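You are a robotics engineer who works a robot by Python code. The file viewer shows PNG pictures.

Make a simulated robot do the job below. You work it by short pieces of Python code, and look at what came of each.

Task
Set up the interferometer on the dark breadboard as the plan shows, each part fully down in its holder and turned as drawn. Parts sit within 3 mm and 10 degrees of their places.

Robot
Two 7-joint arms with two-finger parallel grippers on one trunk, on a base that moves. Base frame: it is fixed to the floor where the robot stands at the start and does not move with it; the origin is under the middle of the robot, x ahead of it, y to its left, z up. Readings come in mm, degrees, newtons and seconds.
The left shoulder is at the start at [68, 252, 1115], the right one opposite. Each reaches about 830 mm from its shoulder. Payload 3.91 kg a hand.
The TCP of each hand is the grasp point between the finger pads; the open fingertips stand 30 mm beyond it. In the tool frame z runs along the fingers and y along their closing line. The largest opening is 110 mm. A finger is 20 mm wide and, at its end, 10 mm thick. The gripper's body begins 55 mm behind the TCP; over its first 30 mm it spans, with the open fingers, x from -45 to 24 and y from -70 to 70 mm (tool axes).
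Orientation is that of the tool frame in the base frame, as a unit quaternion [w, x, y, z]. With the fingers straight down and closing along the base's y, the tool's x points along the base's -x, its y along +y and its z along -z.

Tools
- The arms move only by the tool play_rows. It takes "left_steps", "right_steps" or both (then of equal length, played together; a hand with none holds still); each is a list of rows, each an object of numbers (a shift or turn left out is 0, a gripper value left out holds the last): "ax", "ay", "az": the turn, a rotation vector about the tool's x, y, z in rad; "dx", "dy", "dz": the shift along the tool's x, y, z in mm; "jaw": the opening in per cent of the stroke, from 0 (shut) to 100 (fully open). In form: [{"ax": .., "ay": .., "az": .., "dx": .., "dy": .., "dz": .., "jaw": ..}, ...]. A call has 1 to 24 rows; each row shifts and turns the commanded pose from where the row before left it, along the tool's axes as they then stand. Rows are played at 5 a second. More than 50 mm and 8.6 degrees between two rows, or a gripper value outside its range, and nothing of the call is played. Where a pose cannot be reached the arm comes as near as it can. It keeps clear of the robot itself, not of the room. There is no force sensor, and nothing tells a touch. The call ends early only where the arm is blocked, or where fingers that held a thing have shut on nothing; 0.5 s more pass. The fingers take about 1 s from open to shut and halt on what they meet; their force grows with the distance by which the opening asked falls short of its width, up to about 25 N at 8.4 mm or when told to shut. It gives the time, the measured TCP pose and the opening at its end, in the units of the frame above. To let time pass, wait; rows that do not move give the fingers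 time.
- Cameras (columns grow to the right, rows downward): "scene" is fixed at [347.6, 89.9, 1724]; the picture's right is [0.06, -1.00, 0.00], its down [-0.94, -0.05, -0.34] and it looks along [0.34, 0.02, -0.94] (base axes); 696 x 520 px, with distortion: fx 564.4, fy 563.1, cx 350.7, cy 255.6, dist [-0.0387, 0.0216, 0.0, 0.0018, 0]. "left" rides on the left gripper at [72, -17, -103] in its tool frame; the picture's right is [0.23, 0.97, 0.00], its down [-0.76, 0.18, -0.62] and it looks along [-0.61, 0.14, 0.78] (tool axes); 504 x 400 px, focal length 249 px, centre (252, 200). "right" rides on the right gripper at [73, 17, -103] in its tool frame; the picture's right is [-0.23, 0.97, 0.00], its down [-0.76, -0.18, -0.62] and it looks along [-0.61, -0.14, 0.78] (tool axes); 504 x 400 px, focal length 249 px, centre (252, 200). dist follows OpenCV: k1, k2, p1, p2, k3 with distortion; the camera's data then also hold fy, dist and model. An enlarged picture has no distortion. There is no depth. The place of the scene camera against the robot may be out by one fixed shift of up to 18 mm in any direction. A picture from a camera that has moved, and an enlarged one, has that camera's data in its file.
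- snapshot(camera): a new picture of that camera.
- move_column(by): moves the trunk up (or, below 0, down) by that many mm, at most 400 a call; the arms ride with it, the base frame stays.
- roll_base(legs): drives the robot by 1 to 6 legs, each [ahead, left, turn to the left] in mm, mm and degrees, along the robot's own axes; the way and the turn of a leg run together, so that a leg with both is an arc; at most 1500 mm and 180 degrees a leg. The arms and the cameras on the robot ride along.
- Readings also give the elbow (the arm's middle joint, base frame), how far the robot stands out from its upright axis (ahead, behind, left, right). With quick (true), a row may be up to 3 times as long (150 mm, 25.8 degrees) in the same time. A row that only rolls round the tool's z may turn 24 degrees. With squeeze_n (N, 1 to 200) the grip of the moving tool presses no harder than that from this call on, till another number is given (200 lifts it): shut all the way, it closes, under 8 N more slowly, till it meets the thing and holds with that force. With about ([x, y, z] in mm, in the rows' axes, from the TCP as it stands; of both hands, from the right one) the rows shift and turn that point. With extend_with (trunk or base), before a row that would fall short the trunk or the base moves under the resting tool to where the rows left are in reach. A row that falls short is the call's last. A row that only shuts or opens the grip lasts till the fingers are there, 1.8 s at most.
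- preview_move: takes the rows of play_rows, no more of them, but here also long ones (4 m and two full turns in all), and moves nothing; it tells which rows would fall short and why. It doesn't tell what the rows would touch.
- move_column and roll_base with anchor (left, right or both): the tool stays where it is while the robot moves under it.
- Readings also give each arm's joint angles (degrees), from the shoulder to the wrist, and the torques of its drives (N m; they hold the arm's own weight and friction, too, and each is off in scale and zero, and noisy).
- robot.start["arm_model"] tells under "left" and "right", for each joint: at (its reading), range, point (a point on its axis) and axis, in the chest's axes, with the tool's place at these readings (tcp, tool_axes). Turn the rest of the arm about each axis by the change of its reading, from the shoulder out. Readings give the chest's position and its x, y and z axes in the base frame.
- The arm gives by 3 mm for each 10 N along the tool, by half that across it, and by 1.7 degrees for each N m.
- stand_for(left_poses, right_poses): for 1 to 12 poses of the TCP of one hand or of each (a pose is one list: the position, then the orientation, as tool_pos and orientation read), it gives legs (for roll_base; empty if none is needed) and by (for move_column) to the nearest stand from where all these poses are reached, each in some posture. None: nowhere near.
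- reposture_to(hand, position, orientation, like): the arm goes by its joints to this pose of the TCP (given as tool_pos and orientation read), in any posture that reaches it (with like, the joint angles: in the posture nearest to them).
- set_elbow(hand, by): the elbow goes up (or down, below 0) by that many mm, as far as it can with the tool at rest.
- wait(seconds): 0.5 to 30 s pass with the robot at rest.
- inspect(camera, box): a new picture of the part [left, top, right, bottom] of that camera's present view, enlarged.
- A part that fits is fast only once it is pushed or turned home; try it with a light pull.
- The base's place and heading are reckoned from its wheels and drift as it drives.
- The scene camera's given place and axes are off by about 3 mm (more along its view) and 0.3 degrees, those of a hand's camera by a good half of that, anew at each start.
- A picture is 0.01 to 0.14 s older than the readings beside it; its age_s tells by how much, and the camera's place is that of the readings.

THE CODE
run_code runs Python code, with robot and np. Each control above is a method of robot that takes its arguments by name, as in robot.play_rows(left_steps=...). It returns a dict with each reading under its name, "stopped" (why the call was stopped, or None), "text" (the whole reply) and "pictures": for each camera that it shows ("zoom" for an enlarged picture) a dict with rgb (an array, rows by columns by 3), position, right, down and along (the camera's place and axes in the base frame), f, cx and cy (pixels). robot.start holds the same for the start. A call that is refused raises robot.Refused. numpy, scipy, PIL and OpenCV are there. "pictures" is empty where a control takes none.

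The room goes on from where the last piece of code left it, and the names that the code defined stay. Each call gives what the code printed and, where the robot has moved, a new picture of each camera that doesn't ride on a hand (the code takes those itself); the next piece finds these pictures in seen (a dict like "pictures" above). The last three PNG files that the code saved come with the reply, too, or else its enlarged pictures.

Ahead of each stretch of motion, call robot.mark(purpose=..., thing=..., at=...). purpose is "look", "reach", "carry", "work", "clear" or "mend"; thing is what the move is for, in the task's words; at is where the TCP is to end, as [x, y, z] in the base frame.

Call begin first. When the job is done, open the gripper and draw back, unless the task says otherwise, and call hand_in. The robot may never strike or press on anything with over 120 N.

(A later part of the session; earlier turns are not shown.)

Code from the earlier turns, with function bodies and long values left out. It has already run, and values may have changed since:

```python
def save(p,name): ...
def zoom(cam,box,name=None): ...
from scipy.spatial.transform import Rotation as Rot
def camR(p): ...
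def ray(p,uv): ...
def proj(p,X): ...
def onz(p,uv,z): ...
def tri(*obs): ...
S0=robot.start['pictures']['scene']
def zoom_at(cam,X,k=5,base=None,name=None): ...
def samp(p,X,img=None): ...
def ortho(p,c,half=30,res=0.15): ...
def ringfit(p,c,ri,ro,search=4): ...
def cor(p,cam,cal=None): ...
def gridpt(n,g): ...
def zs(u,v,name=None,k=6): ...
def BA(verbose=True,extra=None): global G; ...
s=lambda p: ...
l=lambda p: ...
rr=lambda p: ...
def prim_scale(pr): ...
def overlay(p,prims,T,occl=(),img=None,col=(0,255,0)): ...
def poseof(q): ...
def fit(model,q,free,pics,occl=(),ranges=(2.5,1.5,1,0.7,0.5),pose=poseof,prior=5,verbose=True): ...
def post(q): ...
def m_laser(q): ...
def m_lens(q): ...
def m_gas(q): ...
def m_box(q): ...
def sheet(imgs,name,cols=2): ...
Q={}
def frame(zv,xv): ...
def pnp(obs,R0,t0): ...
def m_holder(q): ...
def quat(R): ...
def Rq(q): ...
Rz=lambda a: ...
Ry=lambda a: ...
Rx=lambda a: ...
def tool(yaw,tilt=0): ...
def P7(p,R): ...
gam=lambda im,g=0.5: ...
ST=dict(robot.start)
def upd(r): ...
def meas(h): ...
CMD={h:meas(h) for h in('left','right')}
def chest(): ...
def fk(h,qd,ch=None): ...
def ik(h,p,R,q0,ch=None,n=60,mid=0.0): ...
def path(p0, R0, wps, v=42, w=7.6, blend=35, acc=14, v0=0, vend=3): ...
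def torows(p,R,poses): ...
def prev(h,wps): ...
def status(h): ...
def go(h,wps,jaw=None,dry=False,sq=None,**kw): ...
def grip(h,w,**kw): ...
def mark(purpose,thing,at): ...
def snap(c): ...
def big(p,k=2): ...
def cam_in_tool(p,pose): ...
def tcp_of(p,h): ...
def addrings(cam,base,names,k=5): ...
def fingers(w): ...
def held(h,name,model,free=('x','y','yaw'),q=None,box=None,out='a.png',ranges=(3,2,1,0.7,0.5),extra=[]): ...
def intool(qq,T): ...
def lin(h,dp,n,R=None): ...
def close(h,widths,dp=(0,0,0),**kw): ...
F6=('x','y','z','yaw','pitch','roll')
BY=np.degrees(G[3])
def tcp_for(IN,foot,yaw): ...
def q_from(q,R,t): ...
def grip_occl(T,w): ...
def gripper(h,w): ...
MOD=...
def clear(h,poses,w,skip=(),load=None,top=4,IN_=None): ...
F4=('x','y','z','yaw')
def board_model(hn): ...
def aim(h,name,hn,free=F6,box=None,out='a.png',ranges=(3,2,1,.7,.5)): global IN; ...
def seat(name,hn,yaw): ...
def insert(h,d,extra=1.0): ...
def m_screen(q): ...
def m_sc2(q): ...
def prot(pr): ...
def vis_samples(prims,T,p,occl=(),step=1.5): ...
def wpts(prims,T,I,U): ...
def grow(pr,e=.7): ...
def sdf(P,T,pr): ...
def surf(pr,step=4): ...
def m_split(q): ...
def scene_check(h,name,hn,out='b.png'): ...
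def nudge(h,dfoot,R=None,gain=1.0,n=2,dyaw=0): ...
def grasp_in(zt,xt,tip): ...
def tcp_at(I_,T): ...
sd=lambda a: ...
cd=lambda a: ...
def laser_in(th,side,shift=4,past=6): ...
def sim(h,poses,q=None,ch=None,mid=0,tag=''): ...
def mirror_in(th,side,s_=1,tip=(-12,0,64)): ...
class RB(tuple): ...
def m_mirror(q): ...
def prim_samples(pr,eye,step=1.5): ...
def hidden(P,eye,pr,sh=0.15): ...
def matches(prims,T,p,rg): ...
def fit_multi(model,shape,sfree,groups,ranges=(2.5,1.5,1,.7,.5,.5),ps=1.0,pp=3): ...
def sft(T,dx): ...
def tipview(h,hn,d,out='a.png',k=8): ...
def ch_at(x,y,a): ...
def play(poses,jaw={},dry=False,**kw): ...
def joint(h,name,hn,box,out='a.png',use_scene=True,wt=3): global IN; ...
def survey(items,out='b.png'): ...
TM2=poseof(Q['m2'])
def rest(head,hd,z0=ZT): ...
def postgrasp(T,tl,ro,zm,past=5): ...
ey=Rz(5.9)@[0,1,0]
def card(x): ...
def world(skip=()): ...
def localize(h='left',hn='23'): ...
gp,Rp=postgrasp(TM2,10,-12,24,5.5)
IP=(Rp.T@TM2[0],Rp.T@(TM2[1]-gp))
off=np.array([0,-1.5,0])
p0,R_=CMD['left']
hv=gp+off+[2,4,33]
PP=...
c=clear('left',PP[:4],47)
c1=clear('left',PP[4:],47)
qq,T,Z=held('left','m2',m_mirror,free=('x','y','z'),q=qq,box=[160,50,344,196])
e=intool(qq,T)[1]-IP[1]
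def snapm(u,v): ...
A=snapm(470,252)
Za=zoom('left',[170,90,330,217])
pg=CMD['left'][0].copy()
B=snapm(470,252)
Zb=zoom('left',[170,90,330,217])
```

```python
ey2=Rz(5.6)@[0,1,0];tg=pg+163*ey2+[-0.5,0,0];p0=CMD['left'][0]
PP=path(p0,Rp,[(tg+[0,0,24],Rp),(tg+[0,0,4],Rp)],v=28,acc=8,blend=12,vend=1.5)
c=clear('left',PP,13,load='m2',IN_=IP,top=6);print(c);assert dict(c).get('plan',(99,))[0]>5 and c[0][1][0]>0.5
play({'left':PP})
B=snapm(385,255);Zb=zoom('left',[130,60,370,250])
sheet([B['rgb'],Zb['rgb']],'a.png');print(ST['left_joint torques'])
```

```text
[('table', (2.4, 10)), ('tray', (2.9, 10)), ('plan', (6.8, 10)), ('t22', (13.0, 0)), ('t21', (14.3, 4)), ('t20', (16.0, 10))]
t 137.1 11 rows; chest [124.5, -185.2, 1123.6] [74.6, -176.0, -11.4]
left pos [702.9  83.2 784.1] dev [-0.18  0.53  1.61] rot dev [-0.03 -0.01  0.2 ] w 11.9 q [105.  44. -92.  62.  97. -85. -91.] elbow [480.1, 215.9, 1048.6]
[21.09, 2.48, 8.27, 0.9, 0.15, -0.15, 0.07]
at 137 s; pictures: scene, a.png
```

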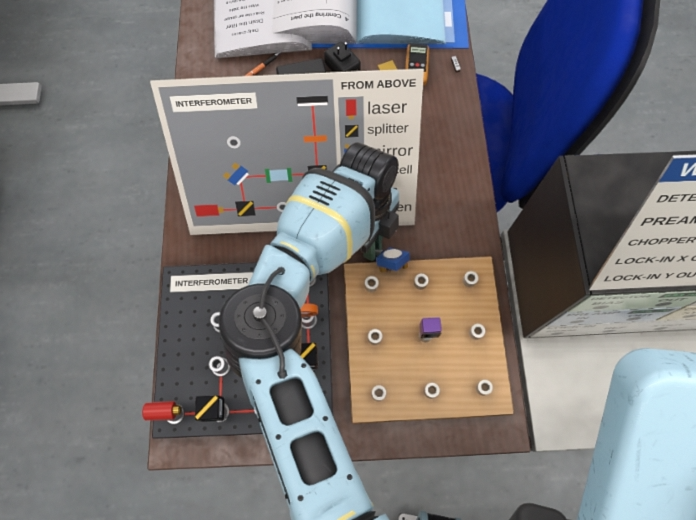

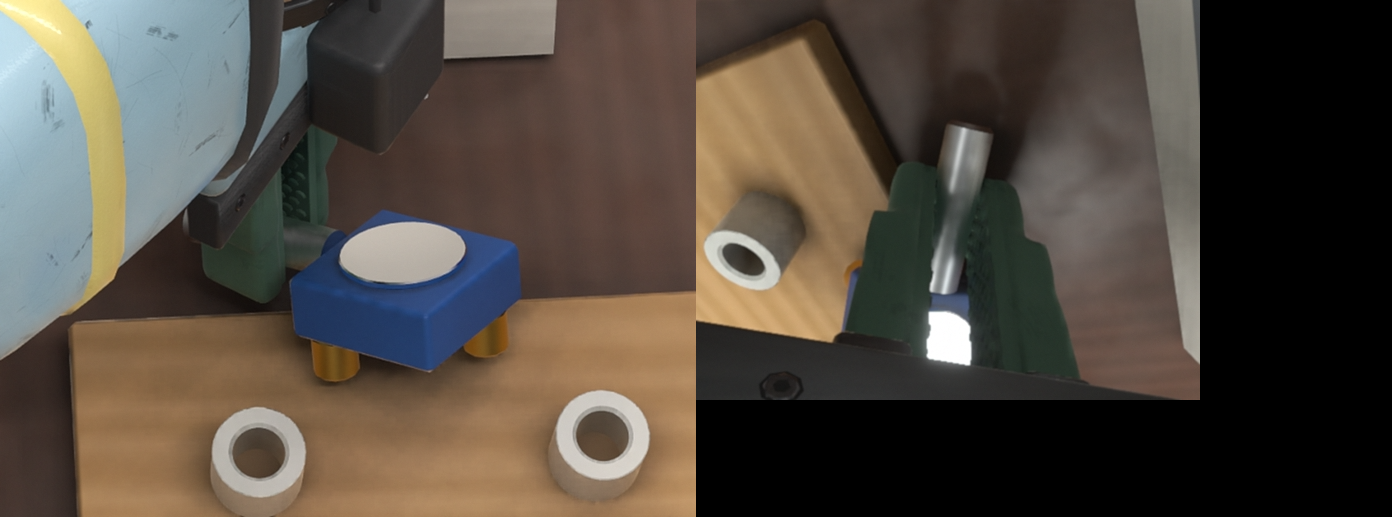

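```python
play({'left':lin('left',[0,0,-4.6],2)});print(ST['left_joint torques'])
mark('clear','mirror',CMD['left'][0]+[0,5,45])
close('left',[14,21])
B=zs(388,255,None,8);p=s(B);Tm=meas('left');p['occl']=[((Tm[1],Tm[0]),grow(pr,2)) for pr in gripper('left',21)[:4]]
q=fit(m_mirror,q_from(Q['m2'],TM2[0],TM2[1]+163*ey),['x','y','yaw'],[p],ranges=(3,2,1,.7))
q=fit(m_mirror,q,['x','y','yaw','pitch','roll'],[p],ranges=(1,.7,.5),prior=1);Q['m2']=q;Tr=poseof(q);print(Tr)
sheet([overlay(p,m_mirror(q),Tr,p['occl'])],'a.png')
for th in(28,32):
    IM=mirror_in(th,-1,s_=-1,tip=(-7,0,63));bm2=tcp_for(IM,gridpt('11',G)-[0,0,31.2],BY+225);a2=tcp_at(IM,Tr)
    print(th,clear('left',[a2],58,top=6),clear('left',[(a2[0]+Tr[0][:,0]*k,a2[1]) for k in(12,28)],58,top=4),clear('left',[bm2],56,skip=['m2']))
```

```text
t 137.7 2 rows; chest [124.3, -185.2, 1123.6] [74.6, -176.0, -11.4]
left pos [703.6  84.2 780.5] dev [0.52 1.53 2.61] rot dev [-0.09  0.09  0.2 ] w 11.9 q [104.  44. -92.  62.  97. -85. -91.] elbow [480.6, 216.2, 1045.8]
[19.33, 1.05, 7.86, 0.34, 0.07, 0.05, 0.08]
t 138.5 None
left pos [703.3  82.8 777.6] dev [ 0.22  0.13 -0.29] rot dev [-0.09  0.09  0.2 ] w 21.4 q [104.  44. -92.  61.  97. -85. -91.] elbow [478.6, 215.1, 1047.1]
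{'x': 704.26, 'y': 100.14, 'yaw': 0.82} med 0.202 306
{'x': 704.77, 'y': 99.89, 'yaw': 0.67, 'pitch': -0.87, 'roll': -0.47} med 0.143 311
(array([[ 0.66, -0.66, -0.36],
       [ 0.14,  0.58, -0.8 ],
       [ 0.74,  0.48,  0.47]]), array([704.77,  99.89, 744.38]))
28 [('table', (6.7, 0)), ('tray', (6.7, 0)), ('m2', (7.0, 0)), ('box', (8.4, 0)), ('t20', (12.8, 0)), ('t22', (35.0, 0))] [('m2', (7.0, 0)), ('box', (9.2, 0)), ('table', (15.5, 0)), ('tray', (16.3, 0))] [('s2', (9.2, 0)), ('gas', (11.2, 0)), ('11', (31.3, 0)), ('laser', (35.1, 0))]
32 [('tray', (6.9, 0)), ('m2', (7.0, 0)), ('table', (7.2, 0)), ('t20', (13.5, 0)), ('box', (15.4, 0)), ('t21', (37.4, 0))] [('m2', (7.0, 0)), ('table', (16.1, 0)), ('box', (16.2, 0)), ('tray', (16.5, 0))] [('s2', (7.1, 0)), ('gas', (9.2, 0)), ('m1', (27.3, 0)), ('11', (30.8, 0))]
at 139 s; pictures: scene, a.png
```

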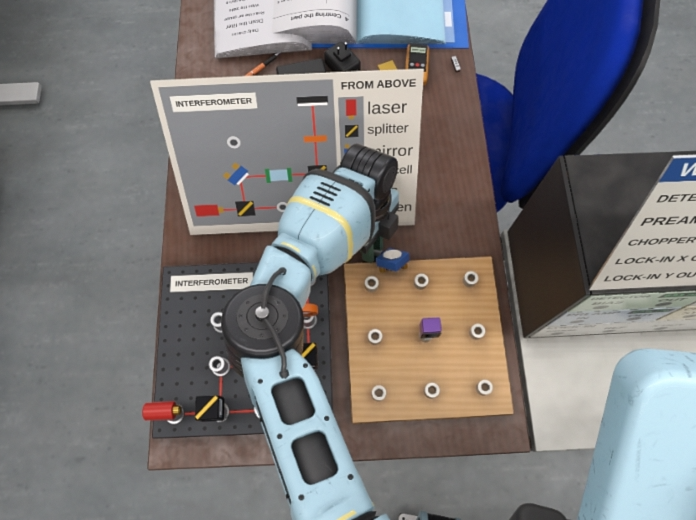

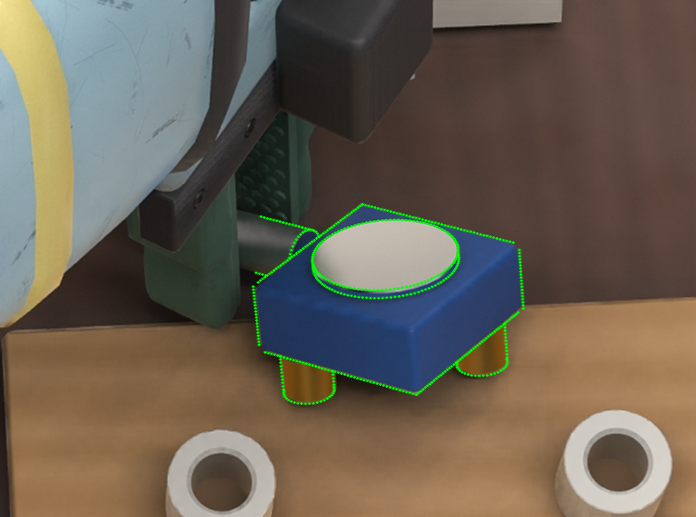

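```python
IM=mirror_in(32,-1,s_=-1,tip=(-6,0,63));a2=tcp_at(IM,Tr);p0,R_=CMD['left'];off=np.array([0.5,-0.5,0])
hv=a2[0]+Tr[0][:,0]*30+[0,3,3]+off
PP=path(p0,R_,[(p0+[1,4,48],R_),(hv+[0,8,12],a2[1]),(hv,a2[1])],v=24,acc=8,blend=20,vend=1.5,w=7)
c=clear('left',PP[:3],21);c1=clear('left',PP[3:],60,top=5);print(len(PP),c,c1);sim('left',PP+[a2]);assert c1[0][1][0]>6
mark('reach','mirror',a2[0])
play({'left':PP},{'left':(60,.35,.8)})
qq,T,Z=held('left','m2',m_mirror,free=('x','y','z'),box=[140,30,360,205])
e=intool(qq,T)[1]-IM[1];print('pose err in tool',e,'world',T[1]@e)
```

```text
13 [('m2', (2.9, 1)), ('tray', (3.8, 0)), ('plan', (6.3, 0)), ('table', (7.8, 0))] [('m2', (15.2, 9)), ('box', (19.9, 9)), ('plan', (27.7, 0)), ('table', (32.6, 9)), ('t20', (36.2, 0))]
 14 rows maxerr 0.1@1 end [ 111.   30. -108.   75.   72. -101.  -78.] min [ 104.   29. -108.   62.   72. -102.  -91.] max [115.  46. -91.  75.  97. -85. -78.] elbow [ 512.  138. 1065.] wrist [688. -85. 945.]
t 141.4 13 rows; chest [124.7, -184.3, 1120.3] [74.6, -176.0, -11.4]
left pos [701.   37.3 819.4] dev [1.14 0.3  0.55] rot dev [-0.18  0.07  0.42] w 59.6 q [ 114.   30. -107.   72.   73. -102.  -82.] elbow [512.9, 137.9, 1074.3]
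{'x': 705.78, 'y': 100.79, 'z': 746.13} med 0.086 271
tcp [700.74  37.3  821.48] dev [0.88 0.31 2.63] rot dev [-0.16  0.02  0.34]
head in tool [-25.17   2.63  41.22] foot in tool [10.72  2.81 98.03]
pose err in tool [-27.76   2.81  17.79] world [-19.7   -6.2  -25.84]
at 141 s; pictures: scene, a.png
```

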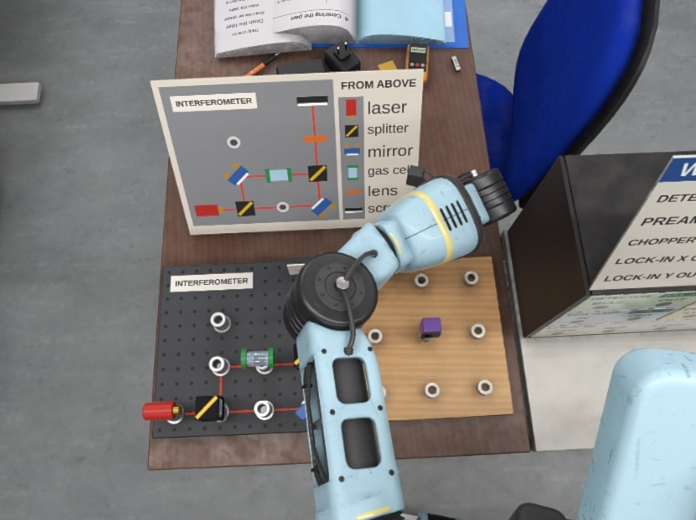

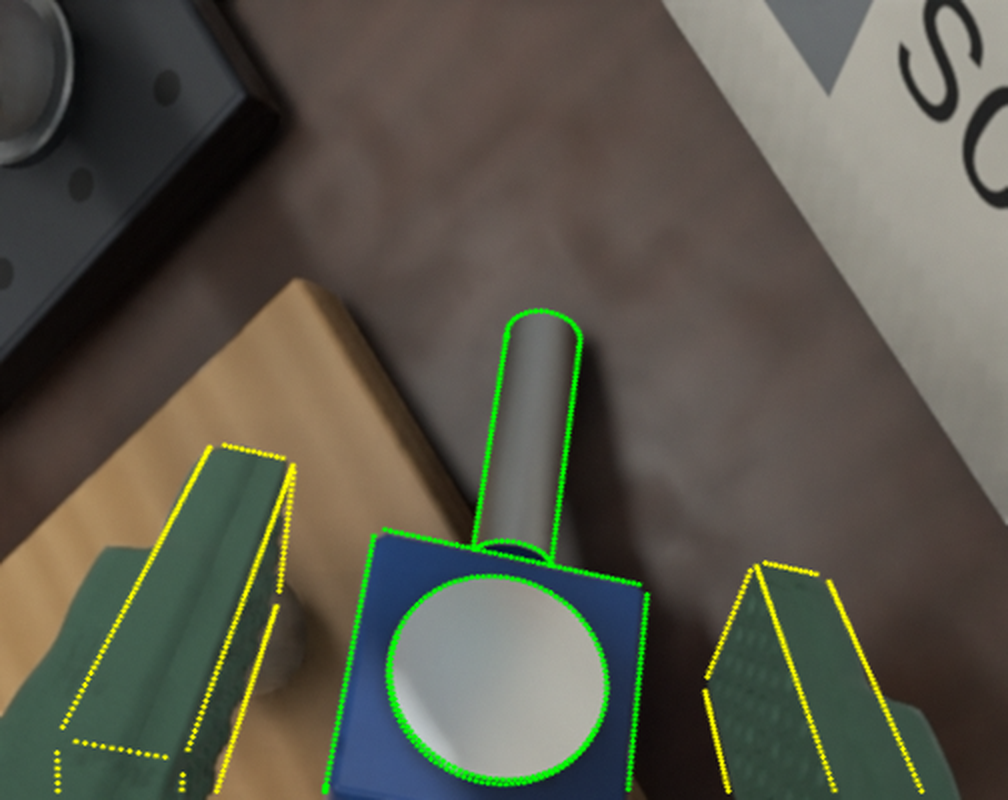

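```python
Rg=a2[1]
go('left',[(CMD['left'][0]+T[1]@e+[0.4,0,0.5],Rg)],v=10,acc=4,vend=1.3)
qq,T,Z=held('left','m2',m_mirror,free=('x','y','z'),q=qq,box=[130,10,380,208])
e=intool(qq,T)[1]-IM[1];print('pose err in tool',e)
if np.linalg.norm(e)<4:
    close('left',[48,32],dp=Rg@[0,e[1]*.6,0])
    qq,T,Z=held('left','m2',m_mirror,free=F6,q=qq,box=[130,10,380,208],ranges=(2,1.5,1,.7,.5));IN=intool(qq,T);print(np.degrees(Rot.from_matrix(IN[0]@IM[0].T).as_rotvec()))
```

```text
t 142.9 6 rows; chest [123.3, -184.4, 1123.0] [74.6, -176.0, -11.4]
left pos [681.   31.5 794.6] dev [0.44 0.71 1.09] rot dev [-0.18  0.07  0.42] w 59.6 q [ 112.   30. -109.   74.   73. -100.  -78.] elbow [511.4, 137.8, 1067.3]
{'x': 706.94, 'y': 100.76, 'z': 743.8} med 0.078 320
tcp [683.38  31.55 794.52] dev [2.82 0.76 1.01] rot dev [-0.15 -0.06  0.42]
head in tool [ 0.99 -0.11 24.16] foot in tool [36.86  0.13 80.98]
pose err in tool [-1.61  0.13  0.74]
t 143.9 None
left pos [680.5  31.2 794.4] dev [-0.11  0.46  0.93] rot dev [-0.18  0.07  0.42] w 43.9 q [ 112.   30. -109.   75.   73. -100.  -78.] elbow [511.4, 137.8, 1067.3]
{'x': 705.31, 'y': 102.17, 'z': 743.44, 'yaw': 1.2, 'pitch': -1.39, 'roll': -0.38} med 0.046 266
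tcp [681.35  32.18 793.73] dev [0.74 1.44 0.26] rot dev [-0.15  0.07  0.27]
head in tool [ 1.77 -0.05 24.34] foot in tool [37.75 -0.37 81.1 ]
[-0.04  0.38 -0.58]
at 144 s; pictures: scene, a.png
```

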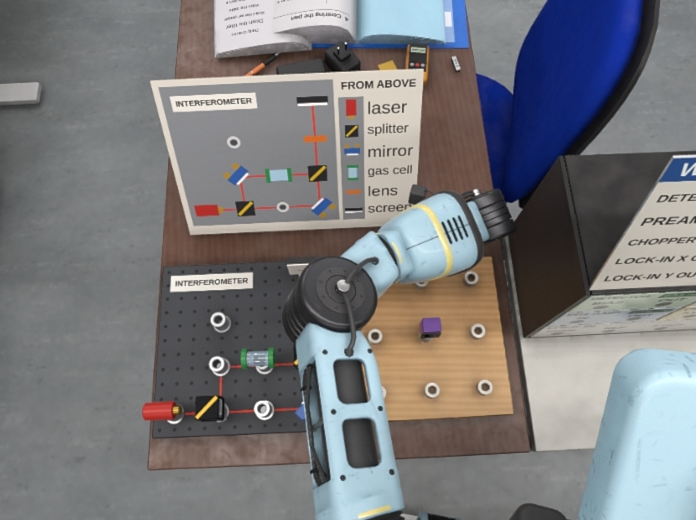

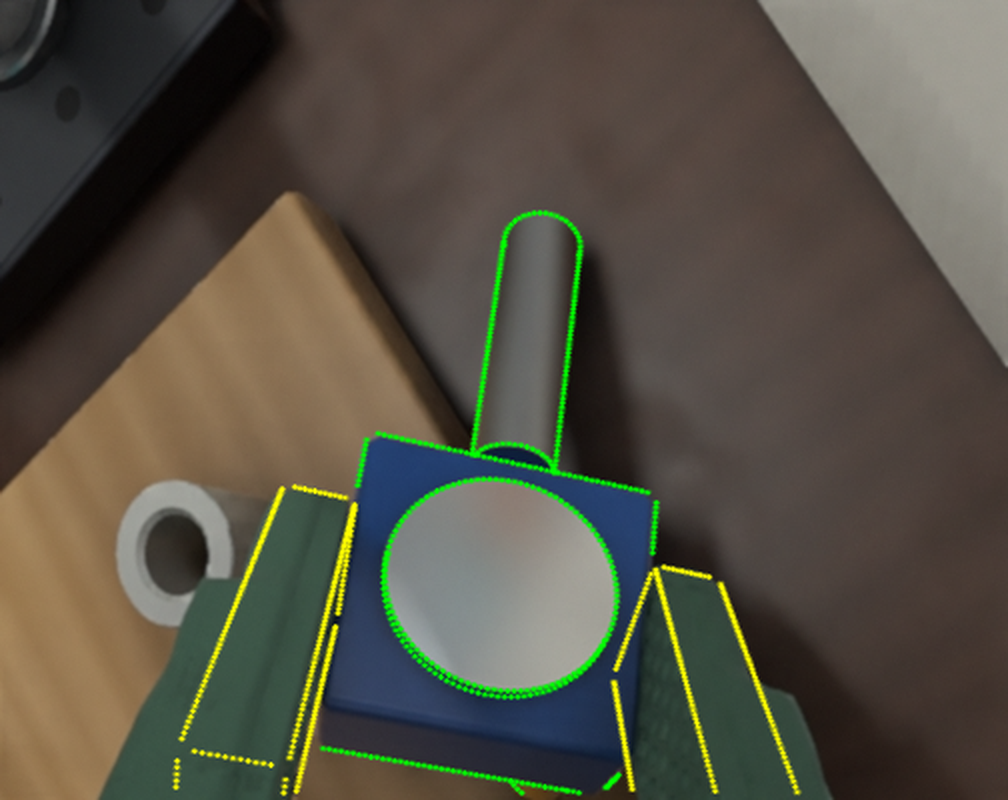

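```python
OFF=np.array([1.6,-0.3,0]);p0,R_=CMD['left'];b=tcp_for(IN,gridpt('11',G)+OFF+[0,0,9],BY+225-0.3)
W1=[(p0+[0,6,60],R_),([650,85,950],tool(-85,-5))];W2=[([560,270,975],tool(10,15)),(b[0]+[3,3,50],b[1]),b]
P1=path(p0,R_,W1,blend=30,w=8.2,vend=10,acc=11);P2=path(*P1[-1],W2,blend=30,w=8.4,v=46,vend=1.5,acc=14)
q1=sim('left',P1);sim('left',P2+[(b[0]-[0,0,40],b[1])],q1)
c1=clear('left',P1[1:],44,load='m2',top=5);c2_=clear('left',P2,44,load='m2',top=6);print(c1,c2_,clear('left',[(b[0]-OFF-[0,0,41],b[1])],54,skip=['m2']))
assert c1[0][1][0]>10 and c2_[1][1][0]>18
play({'left':P1+P2+[(b[0]-[0,0,40],b[1])]},dry=True)
mark('carry','mirror',b[0]-[0,0,40])
play({'left':P1})
T=meas('left');qq,T,Z=held('left','m2',m_mirror,free=F6,q=q_from(Q['m2'],T[1]@IN[0],T[0]+T[1]@IN[1]),box=[130,10,380,208]);print(intool(qq,T)[1]-IN[1])
```

```text
13 rows maxerr 0.1@11 end [123.  59. -91.  99.  89. -96. -35.] min [ 112.   30. -109.   75.   73. -105.  -79.] max [123.  59. -91.  99.  89. -96. -35.] elbow [ 434.  287. 1126.] wrist [ 651.   69. 1139.]
 23 rows maxerr 0.1@1 end [ 116.  113. -111.  135.   40.  -73.   96.] min [ 116.   60. -111.   99.   40.  -96.  -33.] max [125. 116. -87. 138.  90. -73.  96.] elbow [ 152.  391. 1108.] wrist [ 403.  243. 1008.]
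[('t20', (15.8, 0)), ('tray', (17.9, 0)), ('box', (17.9, 0)), ('table', (19.2, 0)), ('t21', (26.3, 0))] [('11', (9.0, 21)), ('screen', (25.9, 3)), ('gas', (31.9, 21)), ('lens', (34.1, 7)), ('s2', (35.0, 21)), ('board', (45.1, 21))] [('gas', (6.1, 0)), ('s2', (6.1, 0)), ('m1', (24.8, 0)), ('11', (29.8, 0))]
36 rows every row is in reach
t 147.0 13 rows; chest [123.1, -184.6, 1124.9] [74.6, -176.0, -11.4]
left pos [651.2  84.7 949.9] dev [ 1.2 -0.3 -0.1] rot dev [-0.05  0.02  0.11] w 43.9 q [126.  59. -95.  99.  91. -94. -34.] elbow [430.9, 287.6, 1137.3]
{'x': 647.65, 'y': 130.51, 'z': 872.25, 'yaw': -0.63, 'pitch': 0.21, 'roll': 0.03} med 0.083 264
tcp [651.8   86.11 949.9 ] dev [ 1.8   1.11 -0.1 ] rot dev [-0.05  0.02  0.06]
head in tool [ 1.69 -0.08 24.48] foot in tool [37.72 -0.19 81.21]
[-0.03  0.18  0.11]
at 147 s; pictures: scene, a.png
```

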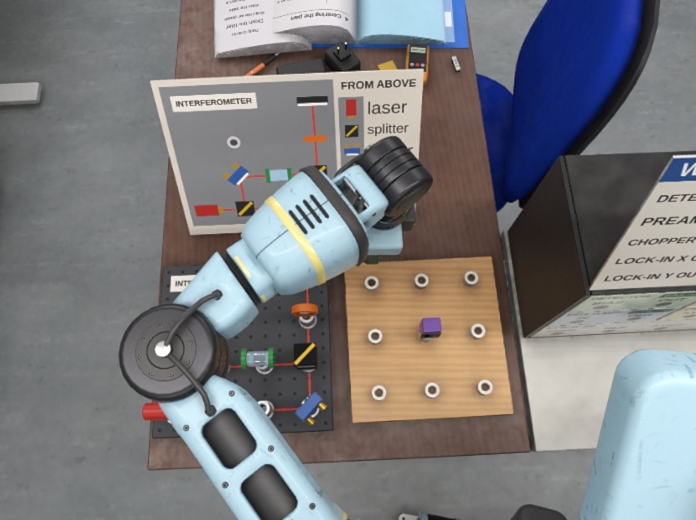

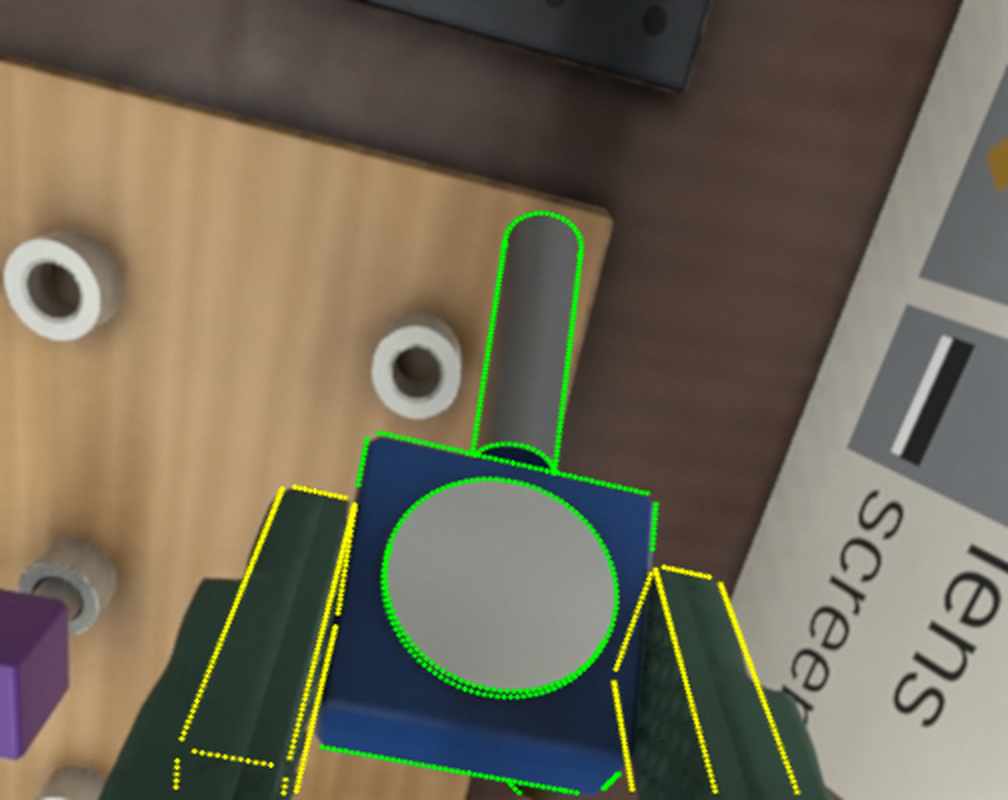

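```python
play({'left':P2})
d,R=aim('left','m2','11',box=[130,10,380,208],ranges=(4,3,2,1,.7,.5));tipview('left','11',d,'b.png');
```

```text
t 151.8 22 rows; chest [123.5, -185.2, 1122.8] [74.6, -176.0, -11.4]
left pos [467.8 323.4 887.7] dev [-0.4   1.79  0.35] rot dev [0.03 0.23 0.15] w 43.9 q [ 124.  116. -108.  137.   46.  -81.   88.] elbow [132.7, 383.5, 1091.9]
foot in tool [38.08 -0.31 80.88] was [37.75 -0.37 81.1 ]
{'x': 475.34, 'y': 331.25, 'z': 789.78, 'yaw': 5.45} med 0.098 599
2 pics; holder - foot [ 1.89 -0.57 -9.3 ] tilt [0.71 0.36] yaw on board 224.8
by readings [-0.51 -1.3  -9.33]
at 152 s; pictures: scene, a.png, b.png
```

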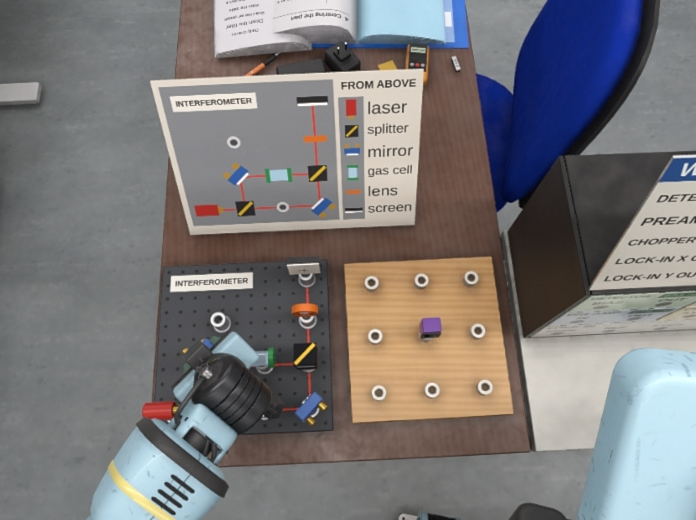

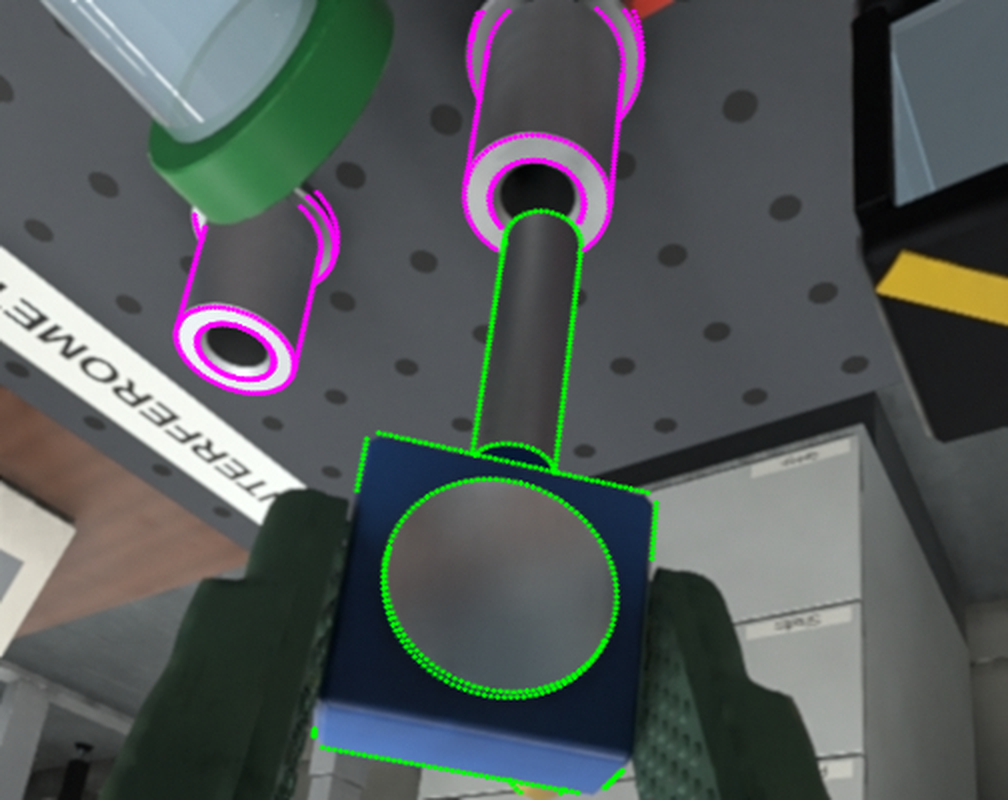

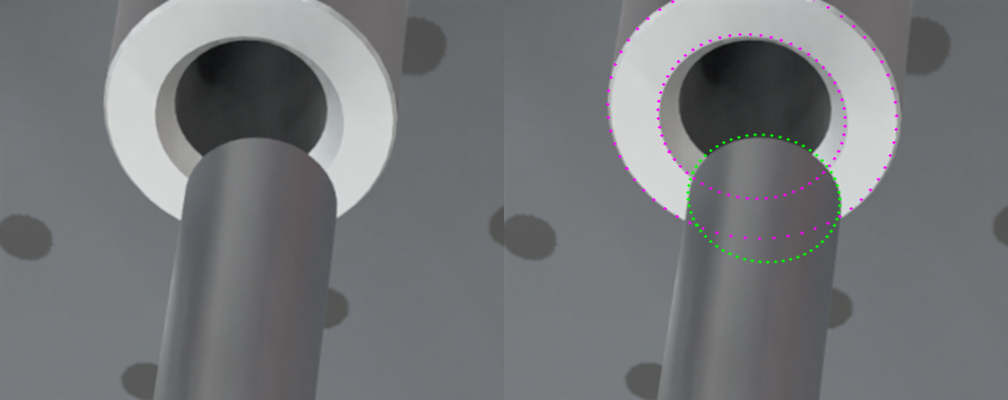

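```python
nudge('left',[1.9,-0.2,-5.8],R,0.4)
d,R=aim('left','m2','11',box=[130,10,380,208],free=None);tipview('left','11',d,'b.png')
if np.hypot(*(d[:2]+0.25))<1.3:
    insert('left',d+[0.25,0.25,0]);d,R=aim('left','m2','11',box=[130,0,380,198])
```

```text
t 152.4 2 rows; chest [123.5, -185.1, 1122.8] [74.6, -176.0, -11.4]
left pos [468.6 322.1 882.7] dev [-1.06  0.92  1.21] rot dev [-0.09  0.13  0.22] w 43.9 q [ 124.  116. -109.  137.   45.  -80.   89.] elbow [132.8, 386.8, 1092.1]
foot in tool [38.08 -0.31 80.88] was [38.08 -0.31 80.88]
{'x': 475.59, 'y': 330.53, 'z': 788.57, 'yaw': 5.35} med 0.102 571
2 pics; holder - foot [-0.96  1.18 -3.71] tilt [0.16 0.23] yaw on board 224.9
by readings [-1.9  -0.05 -4.38]
at 152 s; pictures: scene, a.png, b.png
```

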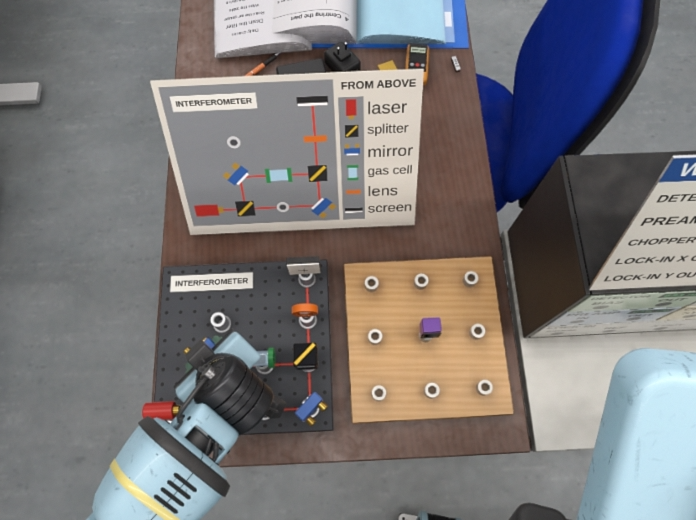

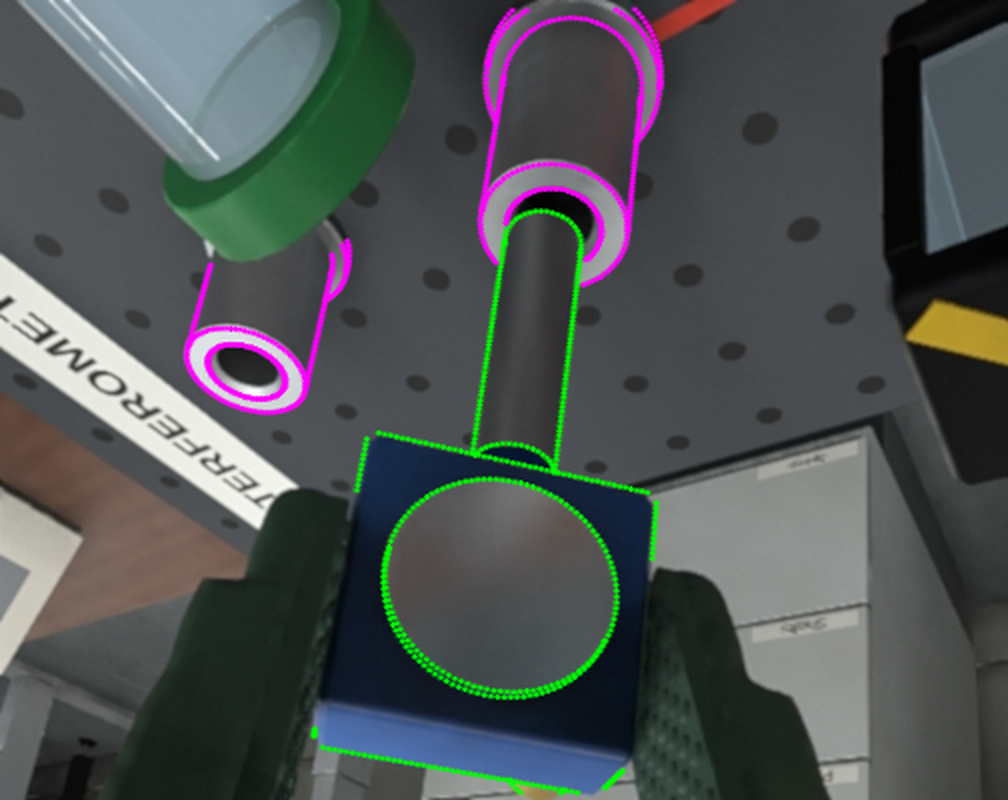

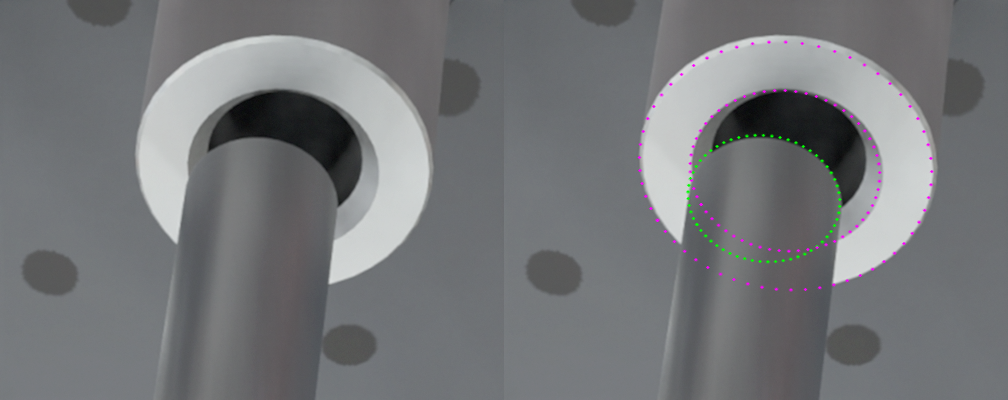

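```python
insert('left',np.array([-1.0,1.4,-3.9]),extra=0.8);d,R=aim('left','m2','11',box=[130,0,380,198])
```

```text
torques before [0.94, -1.78, 8.72, 1.24, -0.62, 0.07, -0.01]
t 154.1 7 rows; chest [124.9, -185.1, 1120.5] [74.5, -176.0, -11.4]
left pos [469.1 322.  846.8] dev [ 0.14 -0.16  1.21] rot dev [0.12 0.1  0.04] w 43.9 q [ 123.  114. -116.  135.   39.  -76.   93.] elbow [140.9, 389.7, 1088.9]
torques after [1.08, -1.71, 7.22, 2.92, -0.17, 0.41, 0.0]
foot in tool [36.73 -0.25 80.62] was [38.08 -0.31 80.88]
{'x': 476.16, 'y': 329.93, 'z': 789.19, 'yaw': 5.69} med 0.149 291
1 pics; holder - foot [-0.89 -1.03 30.4 ] tilt [-1.01 -1.59] yaw on board 224.7
by readings [-3.07 -1.04 30.54]
at 154 s; pictures: scene, a.png
```

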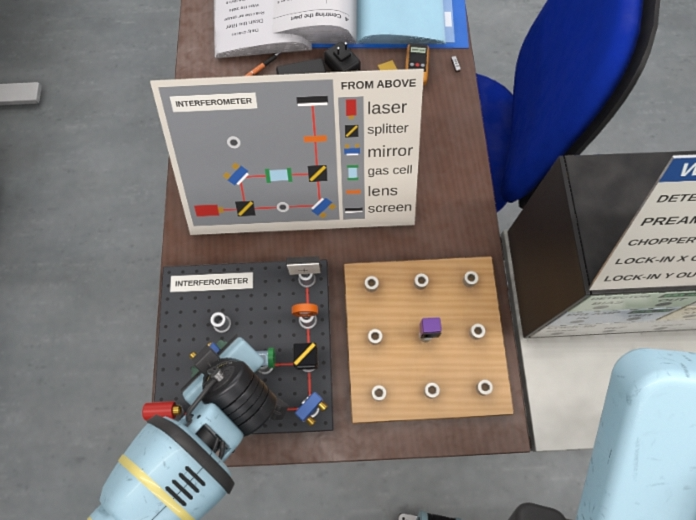

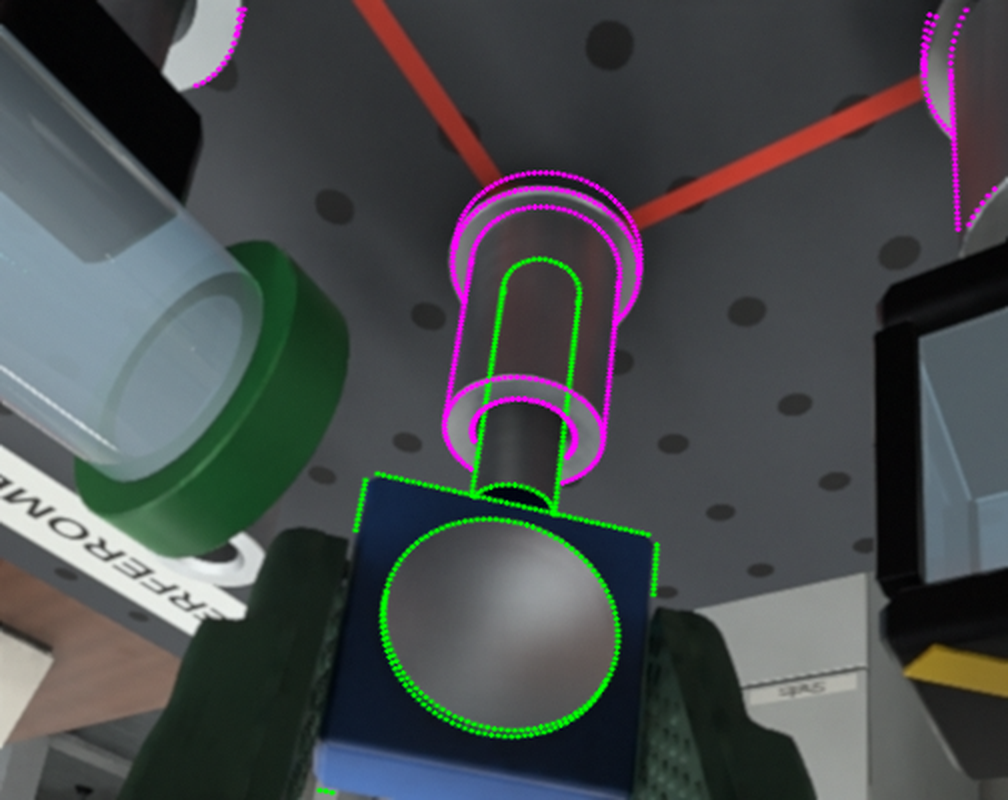

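```python
seat('m2','11',225);p0,R_=CMD['left'];end=(np.array([385,455,975.]),tool(-25,15))
PP=path(p0,R_,[(p0+[-3,-3,70],R_),end],blend=25,acc=11);sim('left',PP)
c=clear('left',[(a-OFF,R) for a,R in PP[:4]],56);c1=clear('left',PP[5:],110);print(c,c1);assert c1[0][1][0]>12;play({'left':PP},dry=True)
mark('clear','mirror',end[0])
close('left',[50,56])
play({'left':PP},{'left':(110,.4,.9)})
ALL=[('laser','00'),('s2','01'),('m1','03'),('m2','11'),('gas','12'),('s1','13'),('lens','23'),('screen','33')]
survey(ALL,'a.png')
Lf=snap('left');im=big(Lf);sheet([im],'b.png')
```

```text
16 rows maxerr 0.1@0 end [120. 130. -82. 103. 101. -87. -40.] min [ 120.  115. -115.  103.   40.  -87.  -40.] max [126. 133. -82. 139. 101. -72.  92.] elbow [  57.  365. 1110.] wrist [ 340.  476. 1158.]
[('m2', (5.6, 0)), ('s2', (8.1, 0)), ('gas', (9.5, 0)), ('m1', (29.6, 0))] [('m2', (50.0, 0)), ('gas', (58.9, 0)), ('laser', (66.9, 0)), ('s2', (69.5, 3))]
16 rows every row is in reach
t 154.9 None
left pos [468.9 323.  846. ] dev [-0.06  0.84  0.41] rot dev [0.04 0.19 0.15] w 55.6 q [ 123.  114. -116.  135.   39.  -76.   93.] elbow [144.0, 392.5, 1090.5]
t 158.6 16 rows; chest [123.4, -185.5, 1122.7] [74.6, -176.0, -11.4]
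left pos [384.4 456.2 975.5] dev [-0.6  1.2  0.5] rot dev [-0.15  0.2  -0.07] w 109.7 q [120. 130. -82. 103. 101. -88. -40.] elbow [55.6, 363.9, 1109.6]
laser 00 dz 0.2 yaw 0.2 | dxy [-0.16  0.13]
s2 01 dz 0.1 yaw 0.1 | dxy [ 0.42 -0.29]
m1 03 dz -10.6 yaw -0.1 | dxy [-0.67 -0.97]
m2 11 dz 2.7 yaw -0.3 | dxy [0.63 0.54]
gas 12 dz 1.7 yaw -0.1 | dxy [-0.27  0.39]
s1 13 dz -1.0 yaw -0.3 | dxy [-0.29  0.01]
lens 23 dz -0.6 yaw -0.3 | dxy [-0.14 -0.11]
screen 33 dz -0.4 yaw 0.2 | dxy [-0.12 -0.22]
at 159 s; pictures: scene, a.png, b.png
```

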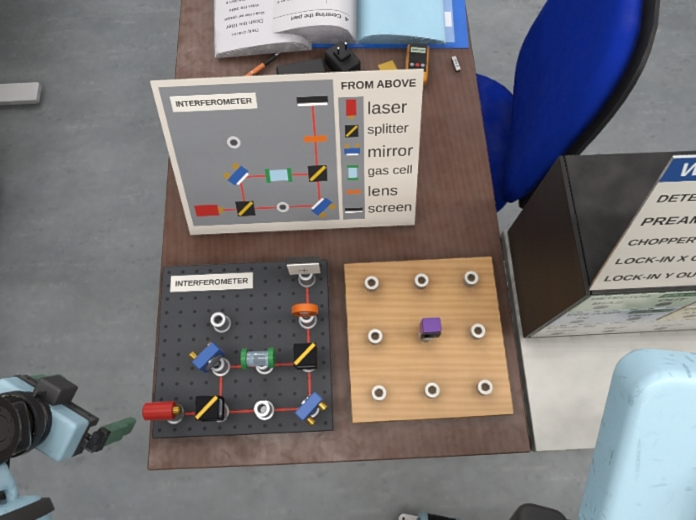

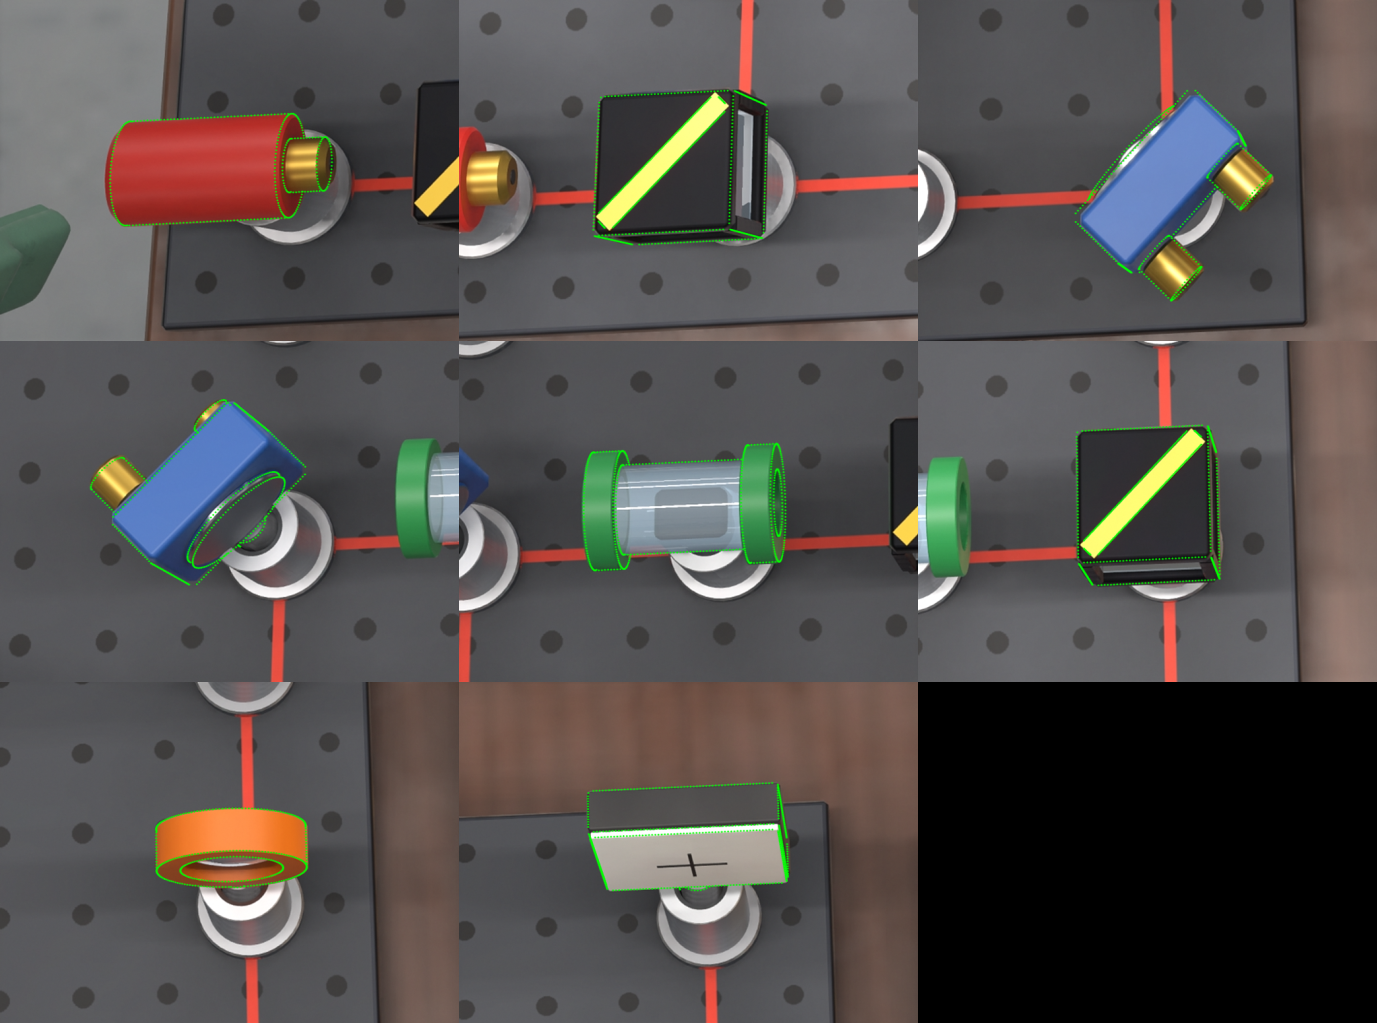

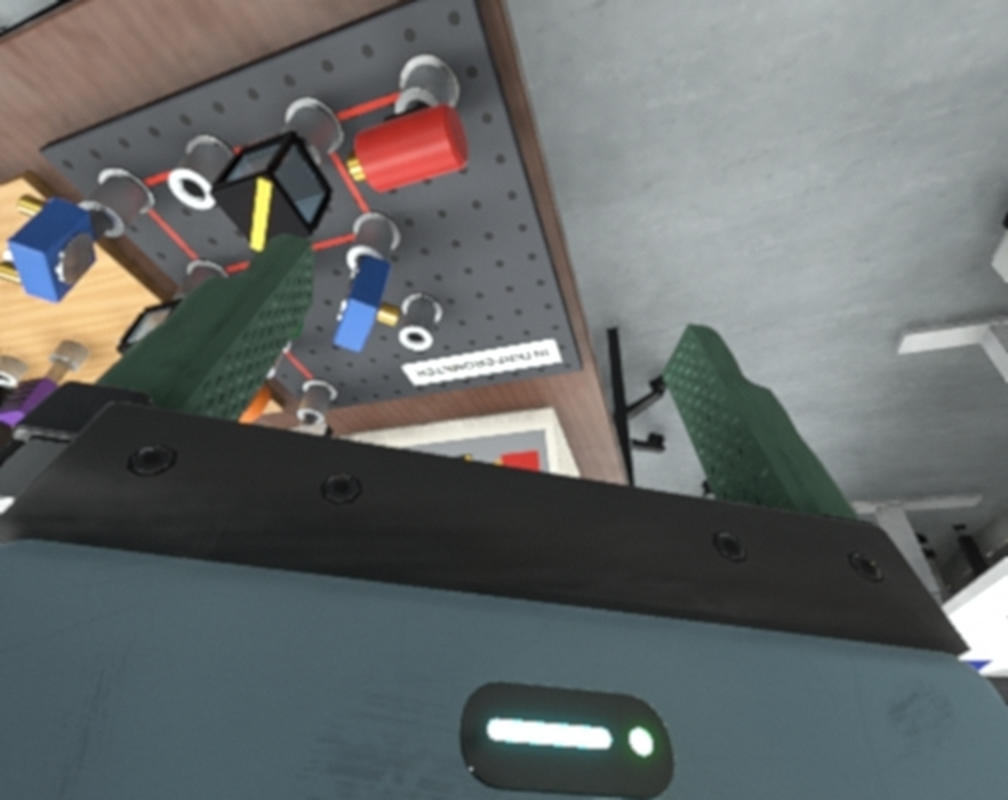

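```python
base=l(Lf);T=tcp_of(Lf,'left');og=grip_occl(T,110);oc2=og+[(poseof(Q[n]),grow(pr,3)) for n in MOD for pr in MOD[n](Q[n])]
pics=[{**l(zoom_at('left',gridpt(n,G),5,base)),'occl':oc2} for n in('00','01','02','03','11','21')]
c=gridpt('01',G);bb=fit(board_model('01'),dict(x=c[0]+2,y=c[1],z=c[2],yaw=BY,pitch=0,roll=0),list(F6),pics,ranges=(4,3,2,1,.7,.5),prior=2)
Rb,tb=poseof(bb);Rc=Rz(BY)@Rb.T;ims=[]
for n,hn in[('m1','03'),('m2','11'),('laser','00'),('s2','01')]:
    p=l(zoom_at('left',gridpt(hn,G)+[0,0,30],5,base));p['position']=Rc@(p['position']-tb)+c
    for k in('right','down','along'): p[k]=Rc@p[k]
    oh=[((np.eye(3),gridpt(hn,G)),('c',(0,0,-18),2,12.4,18))];p['occl']=og+oh
    ps={**s(zoom_at('scene',gridpt(hn,G)+[0,0,30],9,s(S0))),'occl':oh}
    qq=fit(MOD[n],Q[n],list(F4),[p,ps],verbose=False);print(n,'off seated pose',poseof(qq)[1]-poseof(Q[n])[1],round(qq['yaw'],1));ims.append(overlay(p,MOD[n](Q[n]),poseof(Q[n]),p['occl']))
sheet(ims,'a.png');zoom('scene',[130,60,540,470],'b.png');
```

```text
{'x': 399.37, 'y': 324.3, 'z': 790.47, 'yaw': 5.35, 'pitch': 0.06, 'roll': 0.09} med 0.153 1799
m1 off seated pose [-0.41 -0.84  0.1 ] -1.0
m2 off seated pose [ 0.74  0.6  -0.29] 0.1
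laser off seated pose [-0.09  0.11  0.13] 0.2
s2 off seated pose [ 0.36 -0.17 -0.03] 0.2
at 159 s; pictures: a.png, b.png
```

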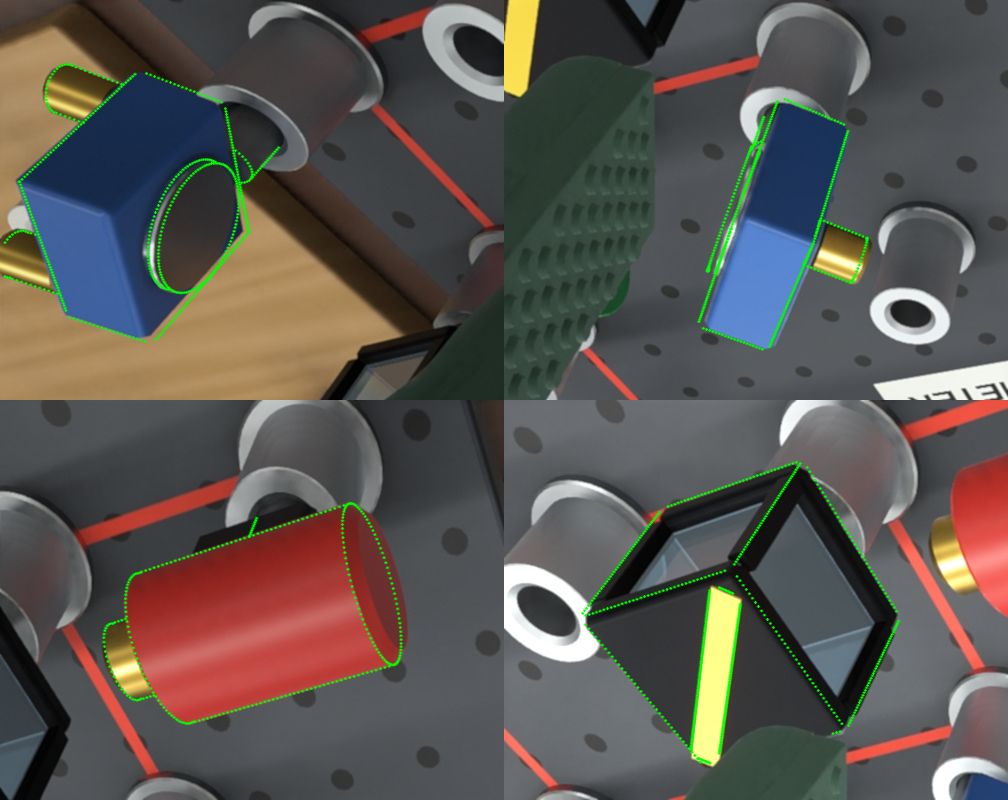

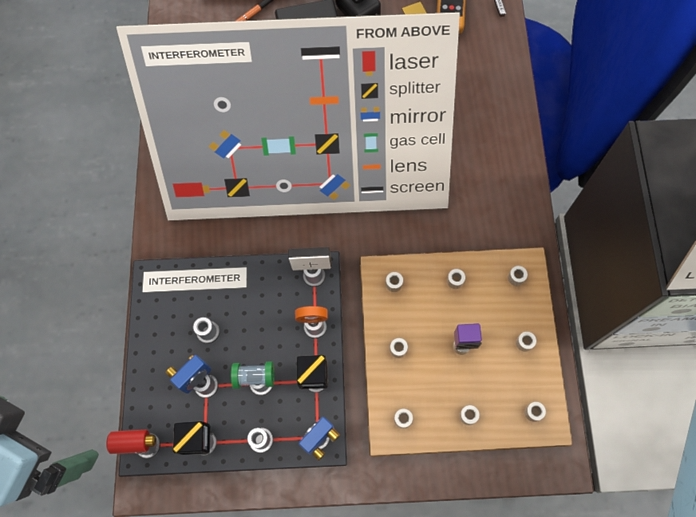

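Request:
hand_in()

```text
Handed in.
```

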